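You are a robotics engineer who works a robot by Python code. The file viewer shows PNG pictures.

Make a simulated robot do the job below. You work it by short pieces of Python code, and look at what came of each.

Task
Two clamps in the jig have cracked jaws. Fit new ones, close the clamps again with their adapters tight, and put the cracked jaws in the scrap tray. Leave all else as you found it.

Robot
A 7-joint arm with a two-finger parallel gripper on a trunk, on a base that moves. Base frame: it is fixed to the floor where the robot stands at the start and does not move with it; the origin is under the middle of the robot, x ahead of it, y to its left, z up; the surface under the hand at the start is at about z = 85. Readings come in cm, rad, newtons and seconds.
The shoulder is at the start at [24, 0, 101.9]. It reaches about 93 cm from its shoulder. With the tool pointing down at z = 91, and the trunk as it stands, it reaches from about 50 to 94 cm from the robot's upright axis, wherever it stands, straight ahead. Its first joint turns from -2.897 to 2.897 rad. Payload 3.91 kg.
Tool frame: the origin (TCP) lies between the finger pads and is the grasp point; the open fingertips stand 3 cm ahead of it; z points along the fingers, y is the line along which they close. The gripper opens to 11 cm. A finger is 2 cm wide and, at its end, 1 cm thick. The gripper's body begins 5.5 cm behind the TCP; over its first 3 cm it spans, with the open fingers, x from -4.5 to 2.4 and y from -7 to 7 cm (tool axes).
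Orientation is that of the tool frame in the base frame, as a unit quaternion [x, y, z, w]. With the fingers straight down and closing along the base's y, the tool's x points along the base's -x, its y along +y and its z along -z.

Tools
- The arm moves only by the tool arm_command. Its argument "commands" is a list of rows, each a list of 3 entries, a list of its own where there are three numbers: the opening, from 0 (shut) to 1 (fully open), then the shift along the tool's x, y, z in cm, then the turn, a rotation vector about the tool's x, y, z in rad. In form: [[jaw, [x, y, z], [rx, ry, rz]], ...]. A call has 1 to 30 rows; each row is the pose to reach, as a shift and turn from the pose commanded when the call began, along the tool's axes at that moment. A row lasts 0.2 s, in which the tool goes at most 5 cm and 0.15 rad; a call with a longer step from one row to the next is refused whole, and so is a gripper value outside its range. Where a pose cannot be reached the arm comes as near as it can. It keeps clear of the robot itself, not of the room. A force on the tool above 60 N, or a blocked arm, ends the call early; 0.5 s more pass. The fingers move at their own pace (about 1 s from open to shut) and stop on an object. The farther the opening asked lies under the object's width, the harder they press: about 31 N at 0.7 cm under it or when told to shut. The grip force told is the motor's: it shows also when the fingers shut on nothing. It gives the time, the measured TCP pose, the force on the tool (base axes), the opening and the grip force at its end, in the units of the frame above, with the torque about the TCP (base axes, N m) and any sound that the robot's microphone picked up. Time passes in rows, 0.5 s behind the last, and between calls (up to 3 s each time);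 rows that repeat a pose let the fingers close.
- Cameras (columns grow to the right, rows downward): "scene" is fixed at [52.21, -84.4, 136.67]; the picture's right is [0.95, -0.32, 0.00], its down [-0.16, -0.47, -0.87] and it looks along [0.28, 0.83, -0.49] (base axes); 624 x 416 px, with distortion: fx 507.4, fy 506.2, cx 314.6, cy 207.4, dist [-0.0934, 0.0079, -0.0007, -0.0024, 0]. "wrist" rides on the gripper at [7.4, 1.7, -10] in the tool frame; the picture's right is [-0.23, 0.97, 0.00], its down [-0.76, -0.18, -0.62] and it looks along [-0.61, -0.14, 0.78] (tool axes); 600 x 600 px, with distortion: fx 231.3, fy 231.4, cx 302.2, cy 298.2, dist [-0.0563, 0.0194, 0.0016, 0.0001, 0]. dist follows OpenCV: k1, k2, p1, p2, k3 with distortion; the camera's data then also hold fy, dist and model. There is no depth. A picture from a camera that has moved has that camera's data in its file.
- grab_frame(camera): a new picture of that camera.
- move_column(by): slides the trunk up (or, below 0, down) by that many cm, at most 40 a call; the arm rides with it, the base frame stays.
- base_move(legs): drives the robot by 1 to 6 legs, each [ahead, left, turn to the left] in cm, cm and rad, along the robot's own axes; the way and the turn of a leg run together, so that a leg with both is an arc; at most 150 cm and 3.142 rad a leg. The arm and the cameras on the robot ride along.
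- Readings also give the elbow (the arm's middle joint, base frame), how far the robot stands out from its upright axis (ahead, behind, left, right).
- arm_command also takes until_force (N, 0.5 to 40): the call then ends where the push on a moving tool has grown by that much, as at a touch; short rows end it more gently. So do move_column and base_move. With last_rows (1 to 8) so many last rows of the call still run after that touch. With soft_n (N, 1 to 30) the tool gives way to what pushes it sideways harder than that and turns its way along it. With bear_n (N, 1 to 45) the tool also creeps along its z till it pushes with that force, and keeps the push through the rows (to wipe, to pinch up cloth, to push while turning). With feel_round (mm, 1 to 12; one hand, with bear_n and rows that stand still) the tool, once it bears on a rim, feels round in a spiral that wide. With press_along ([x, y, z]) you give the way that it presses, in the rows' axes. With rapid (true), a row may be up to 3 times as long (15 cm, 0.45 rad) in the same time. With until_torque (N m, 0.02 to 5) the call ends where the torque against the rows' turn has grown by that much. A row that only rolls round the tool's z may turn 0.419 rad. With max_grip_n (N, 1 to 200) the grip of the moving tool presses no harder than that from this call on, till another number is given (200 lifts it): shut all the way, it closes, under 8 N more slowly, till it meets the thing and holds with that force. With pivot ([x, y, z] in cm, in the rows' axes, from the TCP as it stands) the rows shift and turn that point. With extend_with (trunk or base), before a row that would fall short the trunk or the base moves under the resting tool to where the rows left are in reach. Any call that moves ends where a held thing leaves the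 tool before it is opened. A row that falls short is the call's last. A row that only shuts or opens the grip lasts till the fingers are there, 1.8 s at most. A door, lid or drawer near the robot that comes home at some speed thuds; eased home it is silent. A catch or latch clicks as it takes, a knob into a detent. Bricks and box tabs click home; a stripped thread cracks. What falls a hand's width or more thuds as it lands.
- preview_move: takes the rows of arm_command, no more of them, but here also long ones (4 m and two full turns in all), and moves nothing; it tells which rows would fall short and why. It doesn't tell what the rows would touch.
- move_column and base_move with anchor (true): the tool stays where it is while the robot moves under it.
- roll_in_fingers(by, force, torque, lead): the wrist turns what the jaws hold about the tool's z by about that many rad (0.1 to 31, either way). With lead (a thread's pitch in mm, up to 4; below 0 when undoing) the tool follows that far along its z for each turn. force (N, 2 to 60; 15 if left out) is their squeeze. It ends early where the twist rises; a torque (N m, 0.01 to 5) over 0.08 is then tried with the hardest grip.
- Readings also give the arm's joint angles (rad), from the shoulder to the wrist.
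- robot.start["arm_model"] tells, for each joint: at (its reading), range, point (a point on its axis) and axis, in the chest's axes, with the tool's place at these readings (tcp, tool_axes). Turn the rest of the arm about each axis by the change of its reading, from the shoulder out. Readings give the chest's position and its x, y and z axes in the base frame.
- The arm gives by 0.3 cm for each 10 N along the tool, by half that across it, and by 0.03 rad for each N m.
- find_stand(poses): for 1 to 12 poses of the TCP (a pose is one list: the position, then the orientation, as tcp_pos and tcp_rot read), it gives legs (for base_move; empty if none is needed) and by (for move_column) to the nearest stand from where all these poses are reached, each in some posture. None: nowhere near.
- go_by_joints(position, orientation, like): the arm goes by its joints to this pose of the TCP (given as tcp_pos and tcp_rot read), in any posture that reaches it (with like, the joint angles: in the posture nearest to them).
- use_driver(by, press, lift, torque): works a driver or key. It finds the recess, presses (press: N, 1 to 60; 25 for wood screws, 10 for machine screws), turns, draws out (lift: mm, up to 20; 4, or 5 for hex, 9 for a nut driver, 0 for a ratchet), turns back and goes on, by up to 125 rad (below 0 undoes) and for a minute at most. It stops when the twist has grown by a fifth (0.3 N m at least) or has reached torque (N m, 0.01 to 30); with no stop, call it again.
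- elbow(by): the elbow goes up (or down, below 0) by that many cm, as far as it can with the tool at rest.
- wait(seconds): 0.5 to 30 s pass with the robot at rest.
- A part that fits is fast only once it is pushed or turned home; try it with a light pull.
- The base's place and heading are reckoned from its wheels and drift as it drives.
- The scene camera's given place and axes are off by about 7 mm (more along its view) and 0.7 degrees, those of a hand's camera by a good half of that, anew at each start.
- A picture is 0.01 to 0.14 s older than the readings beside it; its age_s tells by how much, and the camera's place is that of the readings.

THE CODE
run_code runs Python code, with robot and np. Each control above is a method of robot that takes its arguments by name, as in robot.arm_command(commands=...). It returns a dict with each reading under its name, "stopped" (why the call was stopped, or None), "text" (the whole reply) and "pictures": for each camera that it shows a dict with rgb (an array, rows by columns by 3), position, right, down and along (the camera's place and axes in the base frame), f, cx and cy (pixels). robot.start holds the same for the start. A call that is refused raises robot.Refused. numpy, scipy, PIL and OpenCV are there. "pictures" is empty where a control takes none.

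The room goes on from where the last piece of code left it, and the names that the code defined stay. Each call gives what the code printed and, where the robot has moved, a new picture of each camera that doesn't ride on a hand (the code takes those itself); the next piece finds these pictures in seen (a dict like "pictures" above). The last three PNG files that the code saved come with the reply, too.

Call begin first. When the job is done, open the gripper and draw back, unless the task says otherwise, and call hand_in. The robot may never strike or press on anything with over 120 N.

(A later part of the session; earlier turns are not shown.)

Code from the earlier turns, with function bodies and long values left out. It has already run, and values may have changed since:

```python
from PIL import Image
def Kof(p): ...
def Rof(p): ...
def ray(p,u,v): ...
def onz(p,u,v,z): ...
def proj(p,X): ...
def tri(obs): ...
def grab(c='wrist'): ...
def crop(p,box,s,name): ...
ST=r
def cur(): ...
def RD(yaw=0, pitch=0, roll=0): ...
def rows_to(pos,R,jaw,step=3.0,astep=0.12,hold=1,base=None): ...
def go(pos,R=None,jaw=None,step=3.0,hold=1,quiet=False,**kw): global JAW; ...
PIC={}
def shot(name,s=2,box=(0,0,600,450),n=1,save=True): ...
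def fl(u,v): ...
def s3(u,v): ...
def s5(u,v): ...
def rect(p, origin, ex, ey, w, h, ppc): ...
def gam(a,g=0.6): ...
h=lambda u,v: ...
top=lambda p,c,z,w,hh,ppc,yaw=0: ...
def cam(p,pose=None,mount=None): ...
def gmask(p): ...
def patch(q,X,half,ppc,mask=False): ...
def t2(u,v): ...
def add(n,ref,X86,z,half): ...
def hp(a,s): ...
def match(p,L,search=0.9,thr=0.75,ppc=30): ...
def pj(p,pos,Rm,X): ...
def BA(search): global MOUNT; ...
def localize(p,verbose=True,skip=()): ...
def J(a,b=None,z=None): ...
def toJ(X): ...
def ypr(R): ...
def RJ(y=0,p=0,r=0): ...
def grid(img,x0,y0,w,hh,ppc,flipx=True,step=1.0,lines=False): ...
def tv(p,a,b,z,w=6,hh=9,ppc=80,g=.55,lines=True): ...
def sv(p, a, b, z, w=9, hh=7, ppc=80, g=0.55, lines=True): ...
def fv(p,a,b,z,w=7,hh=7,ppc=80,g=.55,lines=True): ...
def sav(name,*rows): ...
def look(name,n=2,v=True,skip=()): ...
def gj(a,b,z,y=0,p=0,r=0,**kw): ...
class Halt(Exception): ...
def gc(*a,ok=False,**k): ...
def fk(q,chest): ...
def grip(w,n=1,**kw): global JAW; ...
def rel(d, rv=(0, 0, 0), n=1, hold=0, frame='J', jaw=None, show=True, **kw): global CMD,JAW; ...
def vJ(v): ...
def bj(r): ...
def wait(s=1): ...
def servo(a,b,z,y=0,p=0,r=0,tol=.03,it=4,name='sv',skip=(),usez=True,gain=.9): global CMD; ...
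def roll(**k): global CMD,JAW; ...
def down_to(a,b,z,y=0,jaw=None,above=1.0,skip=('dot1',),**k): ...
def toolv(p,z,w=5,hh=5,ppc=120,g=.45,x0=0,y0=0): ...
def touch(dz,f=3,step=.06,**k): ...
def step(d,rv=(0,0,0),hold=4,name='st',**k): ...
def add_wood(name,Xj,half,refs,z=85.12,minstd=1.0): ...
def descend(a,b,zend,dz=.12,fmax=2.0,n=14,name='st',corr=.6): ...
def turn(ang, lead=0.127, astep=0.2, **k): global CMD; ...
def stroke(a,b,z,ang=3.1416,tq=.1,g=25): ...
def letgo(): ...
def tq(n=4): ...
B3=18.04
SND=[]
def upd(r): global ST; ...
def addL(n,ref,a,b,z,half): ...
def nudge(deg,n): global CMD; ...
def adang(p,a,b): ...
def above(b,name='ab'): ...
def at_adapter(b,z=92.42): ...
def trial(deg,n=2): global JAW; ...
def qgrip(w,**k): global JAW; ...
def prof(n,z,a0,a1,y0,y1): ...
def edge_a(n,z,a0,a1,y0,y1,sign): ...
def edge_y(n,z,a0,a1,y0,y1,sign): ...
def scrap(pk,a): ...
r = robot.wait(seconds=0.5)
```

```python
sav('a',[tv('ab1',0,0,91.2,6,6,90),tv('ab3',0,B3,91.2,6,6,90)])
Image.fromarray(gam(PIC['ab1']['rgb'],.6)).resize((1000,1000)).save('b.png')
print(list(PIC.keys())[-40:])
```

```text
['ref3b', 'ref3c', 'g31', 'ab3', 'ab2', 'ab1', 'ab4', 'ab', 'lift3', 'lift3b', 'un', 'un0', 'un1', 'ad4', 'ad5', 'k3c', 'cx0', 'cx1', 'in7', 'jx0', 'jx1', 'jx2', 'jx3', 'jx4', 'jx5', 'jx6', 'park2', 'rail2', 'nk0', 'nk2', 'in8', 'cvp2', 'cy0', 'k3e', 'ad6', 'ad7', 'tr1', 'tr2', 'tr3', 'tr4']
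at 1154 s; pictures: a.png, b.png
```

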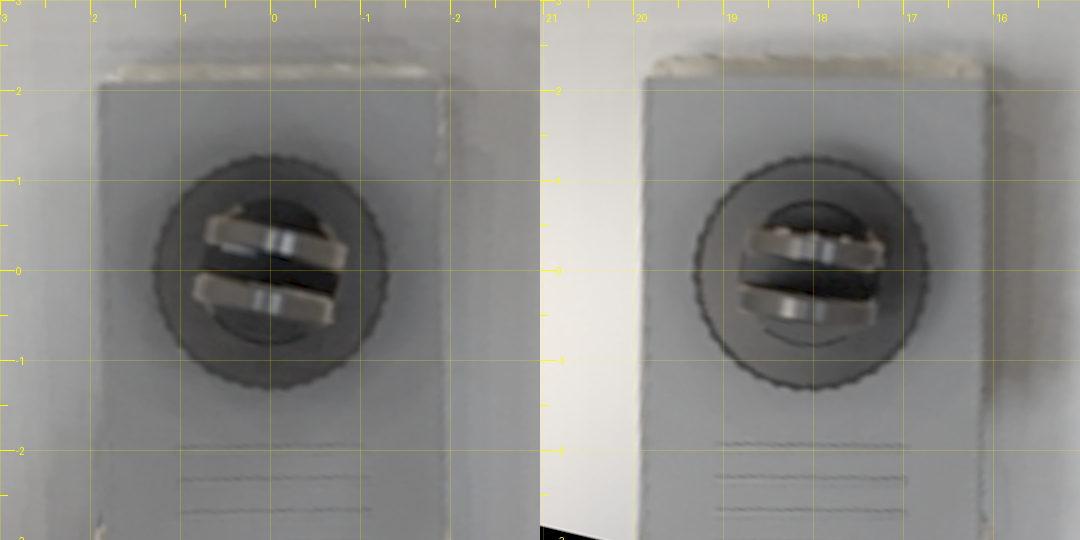

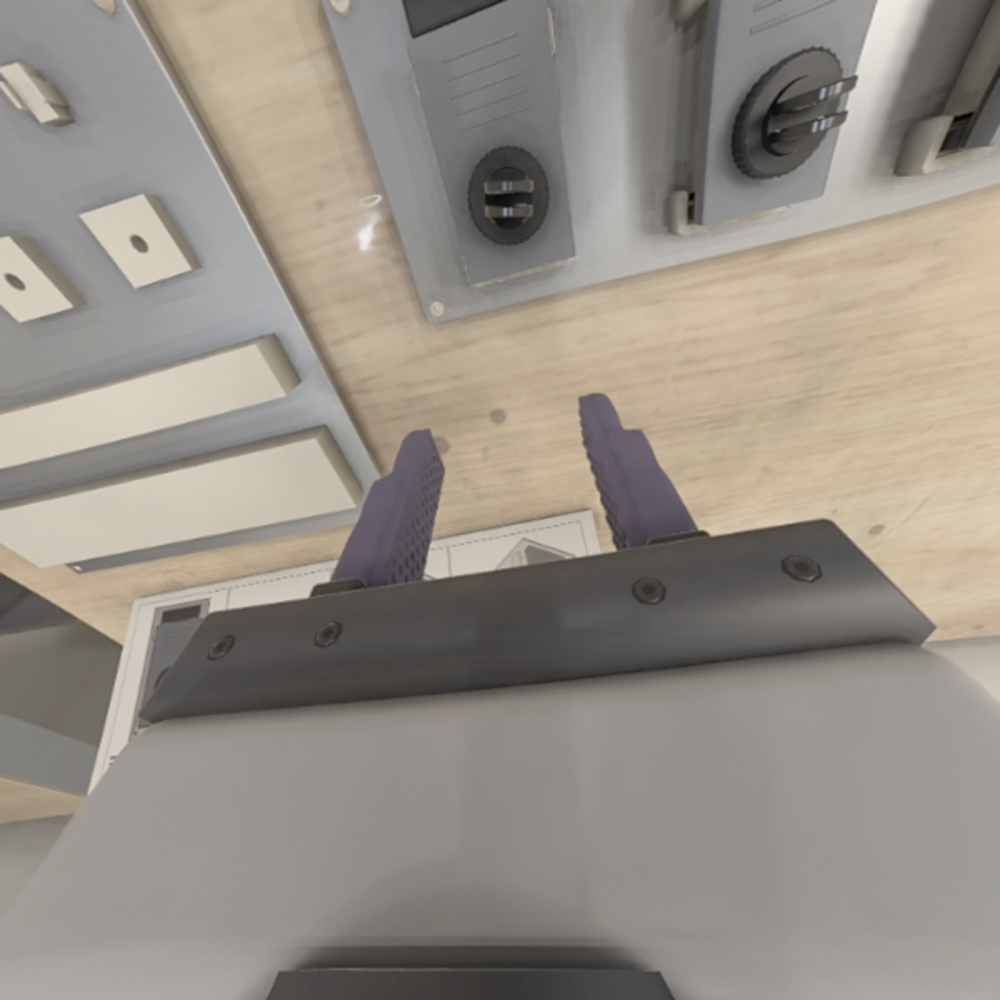

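```python
print([above(0,'ab1') for _ in range(2)])
gj(7.2,-1.6,96.5,jaw=4.1/11,quiet=True)
at_adapter(0)
print(toJ(cur()[0]), ST['contact_force'])
s=trial(2.0,2)
print(s)
```

```text
adapter at b=0 angle (ccw +) -8.5
adapter at b=0 angle (ccw +) -8.75
[np.float64(-8.5), np.float64(-8.75)]
loc n 12 med 0.18 max 1.28 true J [-0.17 -0.07 93.51] ypr [-0.03  0.11 -0.05] d [ 0.04  0.03 -0.02]
loc n 13 med 0.13 max 1.52 true J [ 0.06 -0.11 92.82] ypr [-0.03  0.04 -0.07] d [-0.03 -0.05 -0.08]
loc n 13 med 0.2 max 1.22 true J [-0.02  0.06 92.43] ypr [-0.04  0.02 -0.07] d [-0.02 -0.01  0.02]
loc n 13 med 0.19 max 1.55 true J [-0.04 -0.17 92.43] ypr [ 0.    0.08 -0.04] d [ 0.04 -0.08 -0.04]
  tip err [ 0.02  0.12 -0.01]
[-0.07369983 -0.08393648 92.47      ] [-0.7, -0.4, -0.7]
yaw -1.6 torques [0.12, 0.17] mean 0.145 F [-2.26  1.93  0.2 ]
   *** HEARD pop at 1163.1
['pop']
at 1165 s; pictures: scene
```

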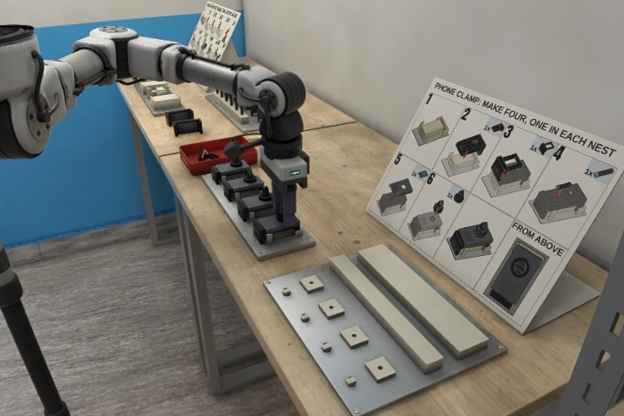

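```python
s=trial(-2.5,2)
print(s)
r=wait(3)
print(SND[-4:])
```

```text
*** HEARD snap at 1165.6
yaw -0.1 torques [-0.07, -0.16] mean -0.115 F [-0.07  3.14  0.4 ]
   *** HEARD pop at 1167.2
['snap', 'pop']
t 1171.7 J [-0.07 -0.05 92.57] ypr [ 0.5  0.3 -0.1] F [-0.15  0.03 -0.01] m T [0.03 0.02 0.03] w 4.04 gf 0.1 elb 116.62  
[(922.4, 'snap'), (1163.1, 'pop'), (1165.6, 'snap'), (1167.2, 'pop')]
at 1172 s; pictures: scene
```

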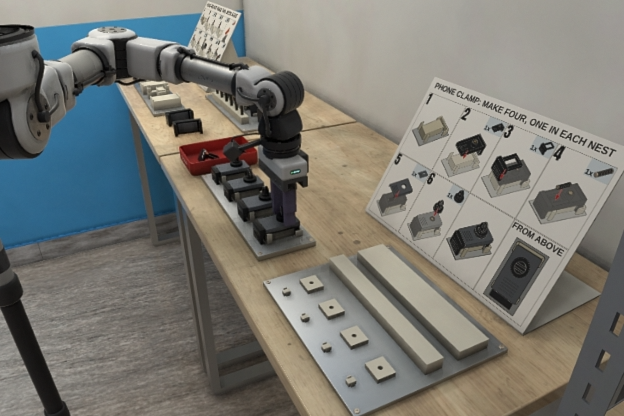

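```python
s=trial(-2.0,2)
print(s)
r=wait(3)
print(SND[-4:])
```

```text
*** HEARD snap at 1172.7
yaw 2.0 torques [-0.07, -0.23] mean -0.15 F [-0.62  2.1  -0.2 ]
['snap']
t 1179.2 J [-0.01 -0.15 92.57] ypr [ 2.2 -0.1  0. ] F [ 0.06  0.02 -0.04] m T [-0.02 -0.06  0.02] w 4.01 gf 0.1 elb 116.53  
[(1163.1, 'pop'), (1165.6, 'snap'), (1167.2, 'pop'), (1172.7, 'snap')]
at 1179 s; pictures: scene
```

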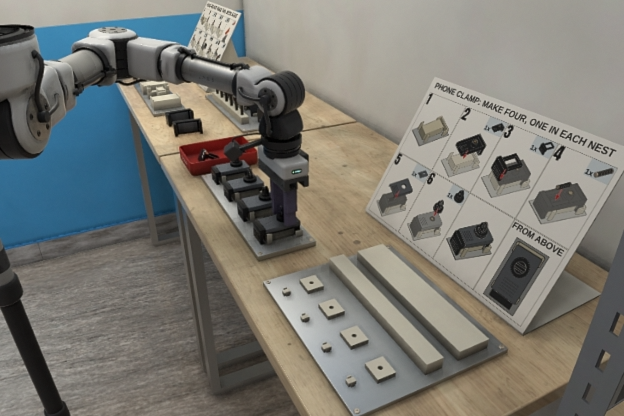

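```python
rel((0,0,4.2),n=4,hold=1)
print([above(0,'ab1') for _ in range(2)])
A0=PIC['ab1']
wait(30);wait(30)
print([above(0,'ab1') for _ in range(2)])
sav('a',[tv(A0,0,0,91.2,5,5,100),tv('ab1',0,0,91.2,5,5,100)])
print(SND[-4:])
```

```text
t 1180.4 J [ 0.02 -0.23 96.61] ypr [ 2.2 -0.1  0. ] F [ 0.35 -0.35 -0.5 ]  T [ 0.01  0.02 -0.04] w 4.01 gf 0.1 elb 119.31  
adapter at b=0 angle (ccw +) -10.5
adapter at b=0 angle (ccw +) -10.5
[np.float64(-10.5), np.float64(-10.5)]
t 1212.2 J [ 7.25 -1.72 96.33] ypr [ 0.   0.2 -0.2] F [ 0.05  0.05 -0.01] m T [-0.01 -0.02 -0.01] w 4.01 gf 0.0 elb 118.44  
t 1242.2 J [ 7.25 -1.72 96.33] ypr [ 0.   0.2 -0.2] F [ 0.02 -0.01  0.03] m T [-0.01  0.   -0.03] w 4.01 gf 0.1 elb 118.44  
adapter at b=0 angle (ccw +) -10.25
adapter at b=0 angle (ccw +) -10.0
[np.float64(-10.25), np.float64(-10.0)]
[(1163.1, 'pop'), (1165.6, 'snap'), (1167.2, 'pop'), (1172.7, 'snap')]
at 1244 s; pictures: scene, a.png
```

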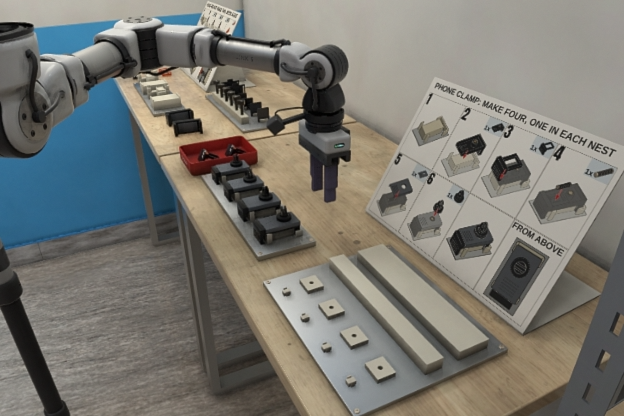

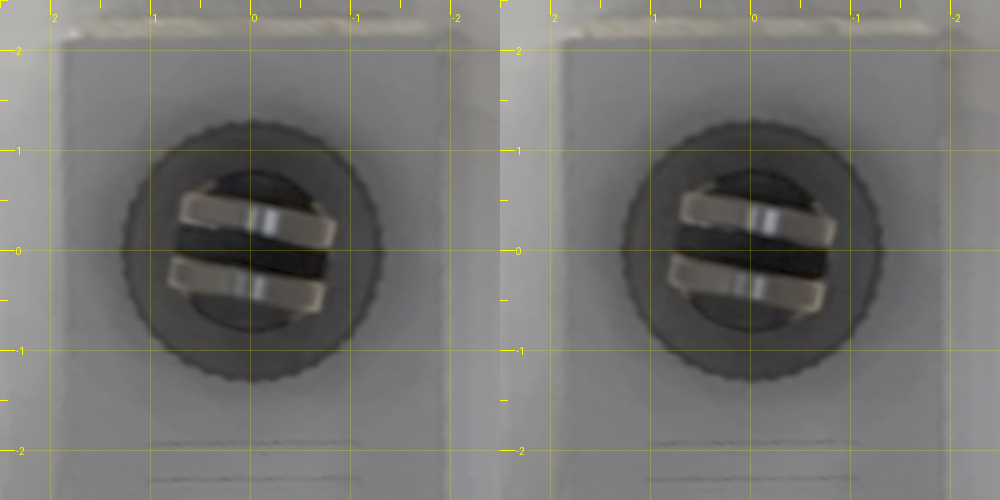

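```python
gj(4,7.4,97,hold=2,quiet=True);P1=look('f1',n=3,v=False)
gj(-4,7.4,100,hold=2,quiet=True);P2=look('f2',n=3,v=False)
gj(0,20,106,jaw=1,hold=4,quiet=True);P3=shot('f3',save=False,n=3)
for n,P in (('a',P1),('b',P2),('c',P3)):
    Image.fromarray(gam(P['rgb'],.6)[:380]).resize((1500,950),Image.LANCZOS).save(n+'.png')
print(SND[-3:])
```

```text
[(1165.6, 'snap'), (1167.2, 'pop'), (1172.7, 'snap')]
at 1248 s; pictures: scene, a.png, b.png, c.png
```

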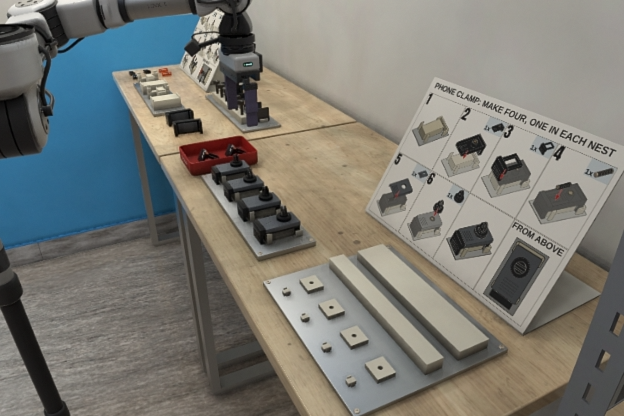

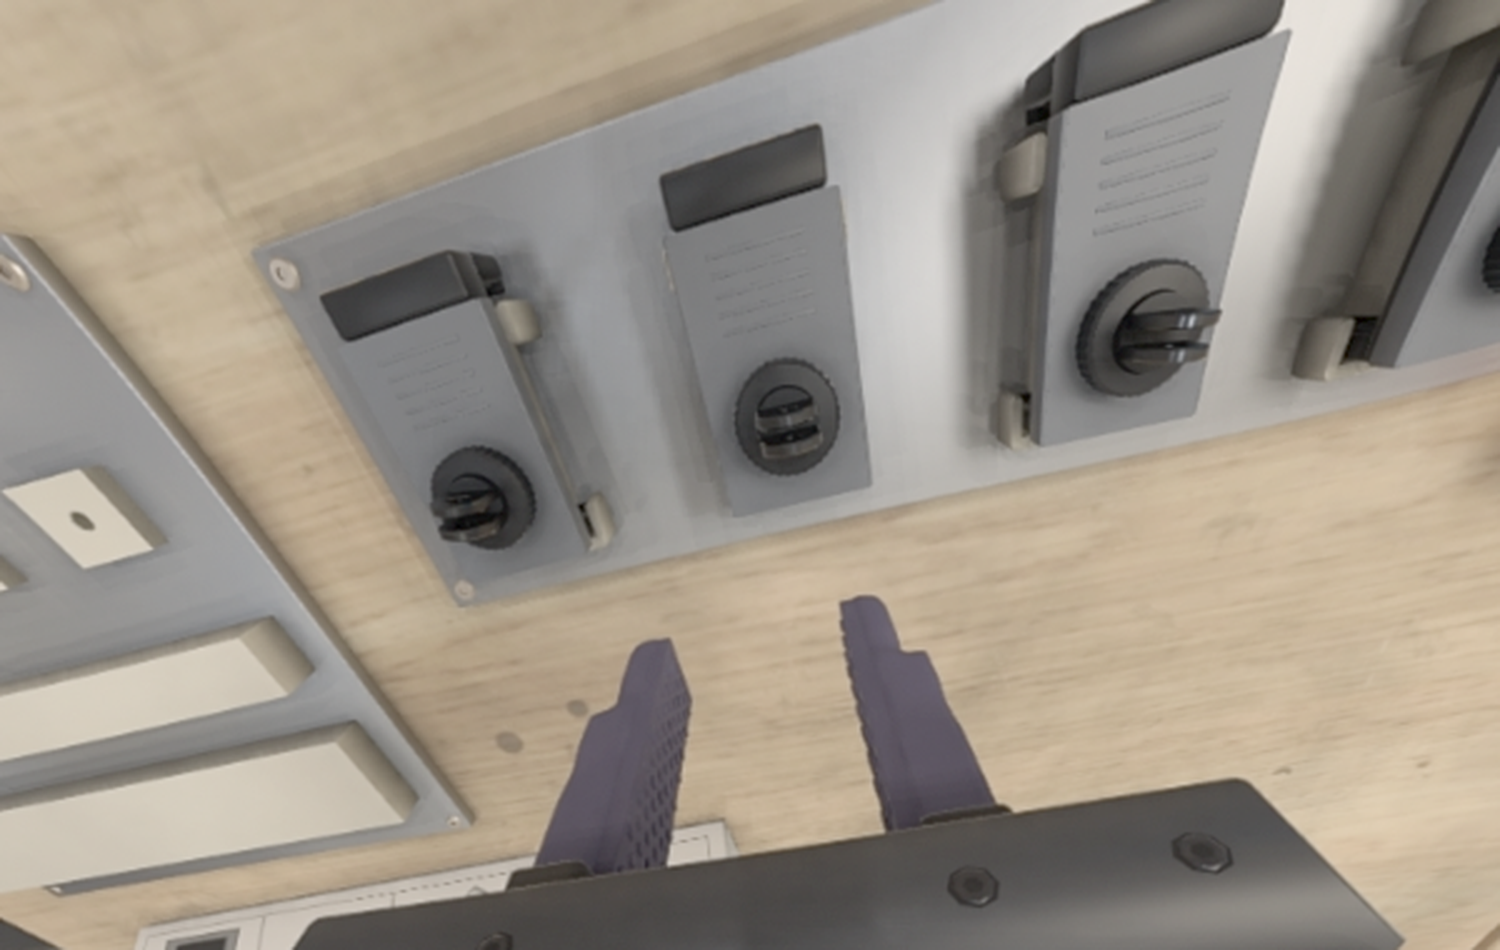

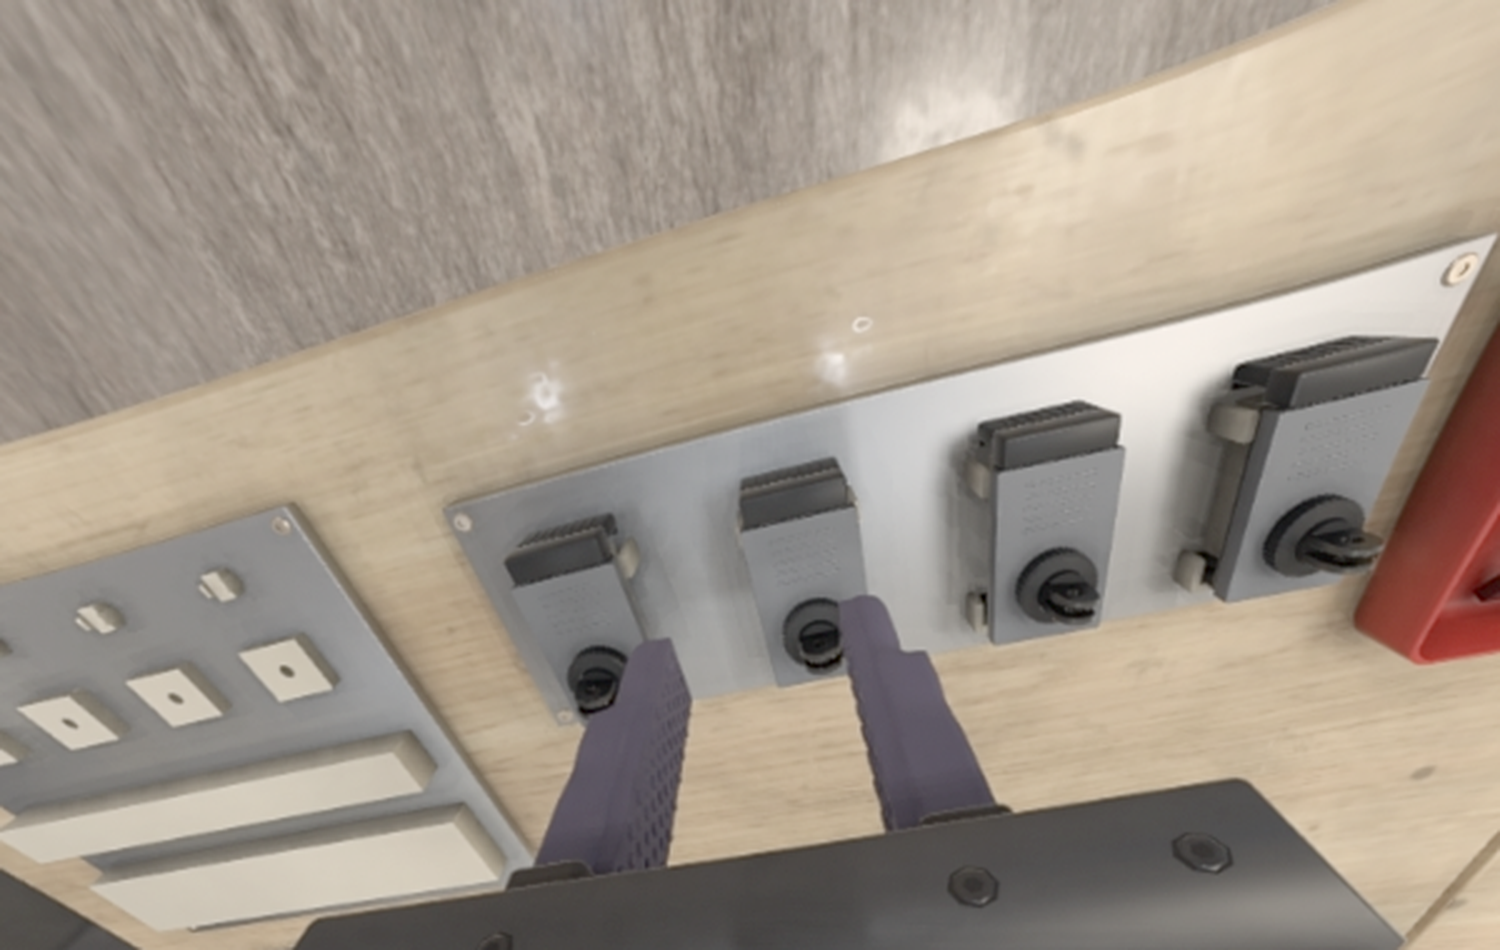

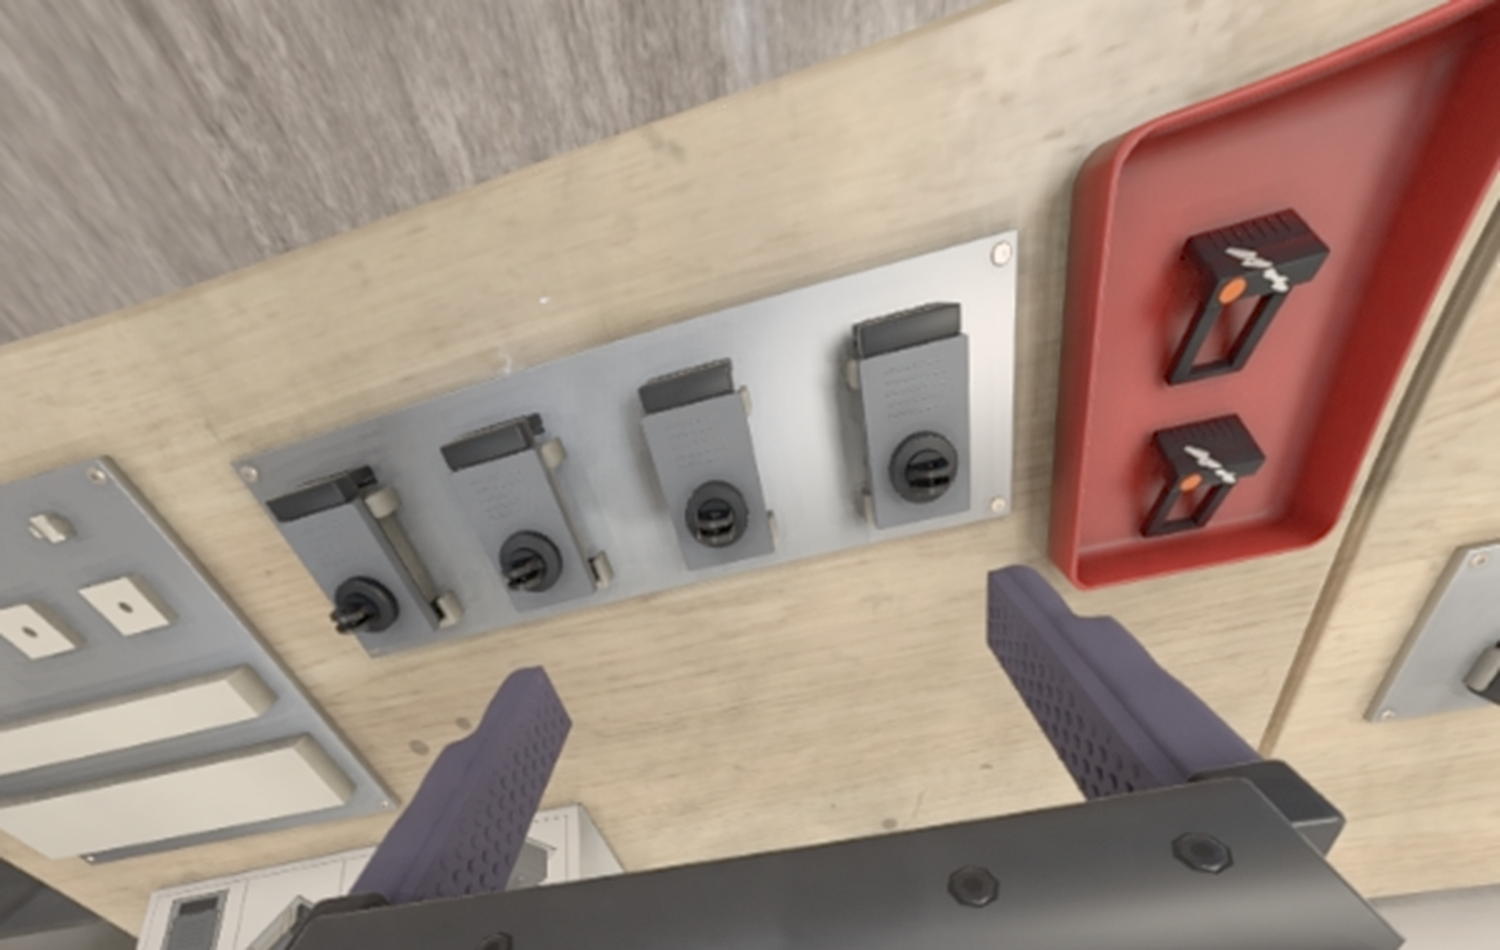

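```python
r=gj(-3,20,113,jaw=1,hold=2)
print(r['text']);print(SND[-2:])
```

```text
t 1249.3 J [ -2.99  19.77 112.81] ypr [-0.1  0.1 -0.1] F [ 0.09  0.11 -0.02] m T [-0.02 -0.01  0.02] w 10.96 gf 0.0 elb 125.68  
time: 1249.3
tcp_pos: [66.69, 12.7, 112.81]
tcp_rot: [-0.068, 0.998, -0.001, 0.001]
contact_force: [0.4, 0.1, -0.2]
mean force: [0.07, 0.12, -0.02]
torque: [-0.02, -0.01, 0.02]
grip_width: 10.96
gripper_force: 0.0
joint angles: [-1.691, 1.801, 1.274, 1.929, -1.897, -1.754, -0.442]
elbow: [32.26, 20.21, 125.68]
joints allow a turn about the tool's z of: [3.491, -1.222]
trunk travel left (down, up): [-67.8, 0.5]
robot x, y, heading: [9.01, -14.4, -0.0]
stands out: [62.5, 34.0, 41.8, 34.0]
chest position: [22.75, -14.72, 116.34]
chest axes: [[1.0, -0.002, -0.0002], [0.002, 1.0, -0.0001], [0.0002, 0.0001, 1.0]]
stops so far: 1
[(1167.2, 'pop'), (1172.7, 'snap')]
at 1249 s; pictures: scene
```

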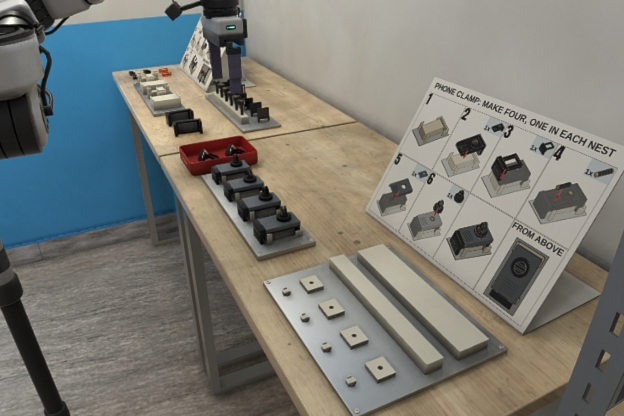

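Request:
hand_in()

```text
Handed in.
```

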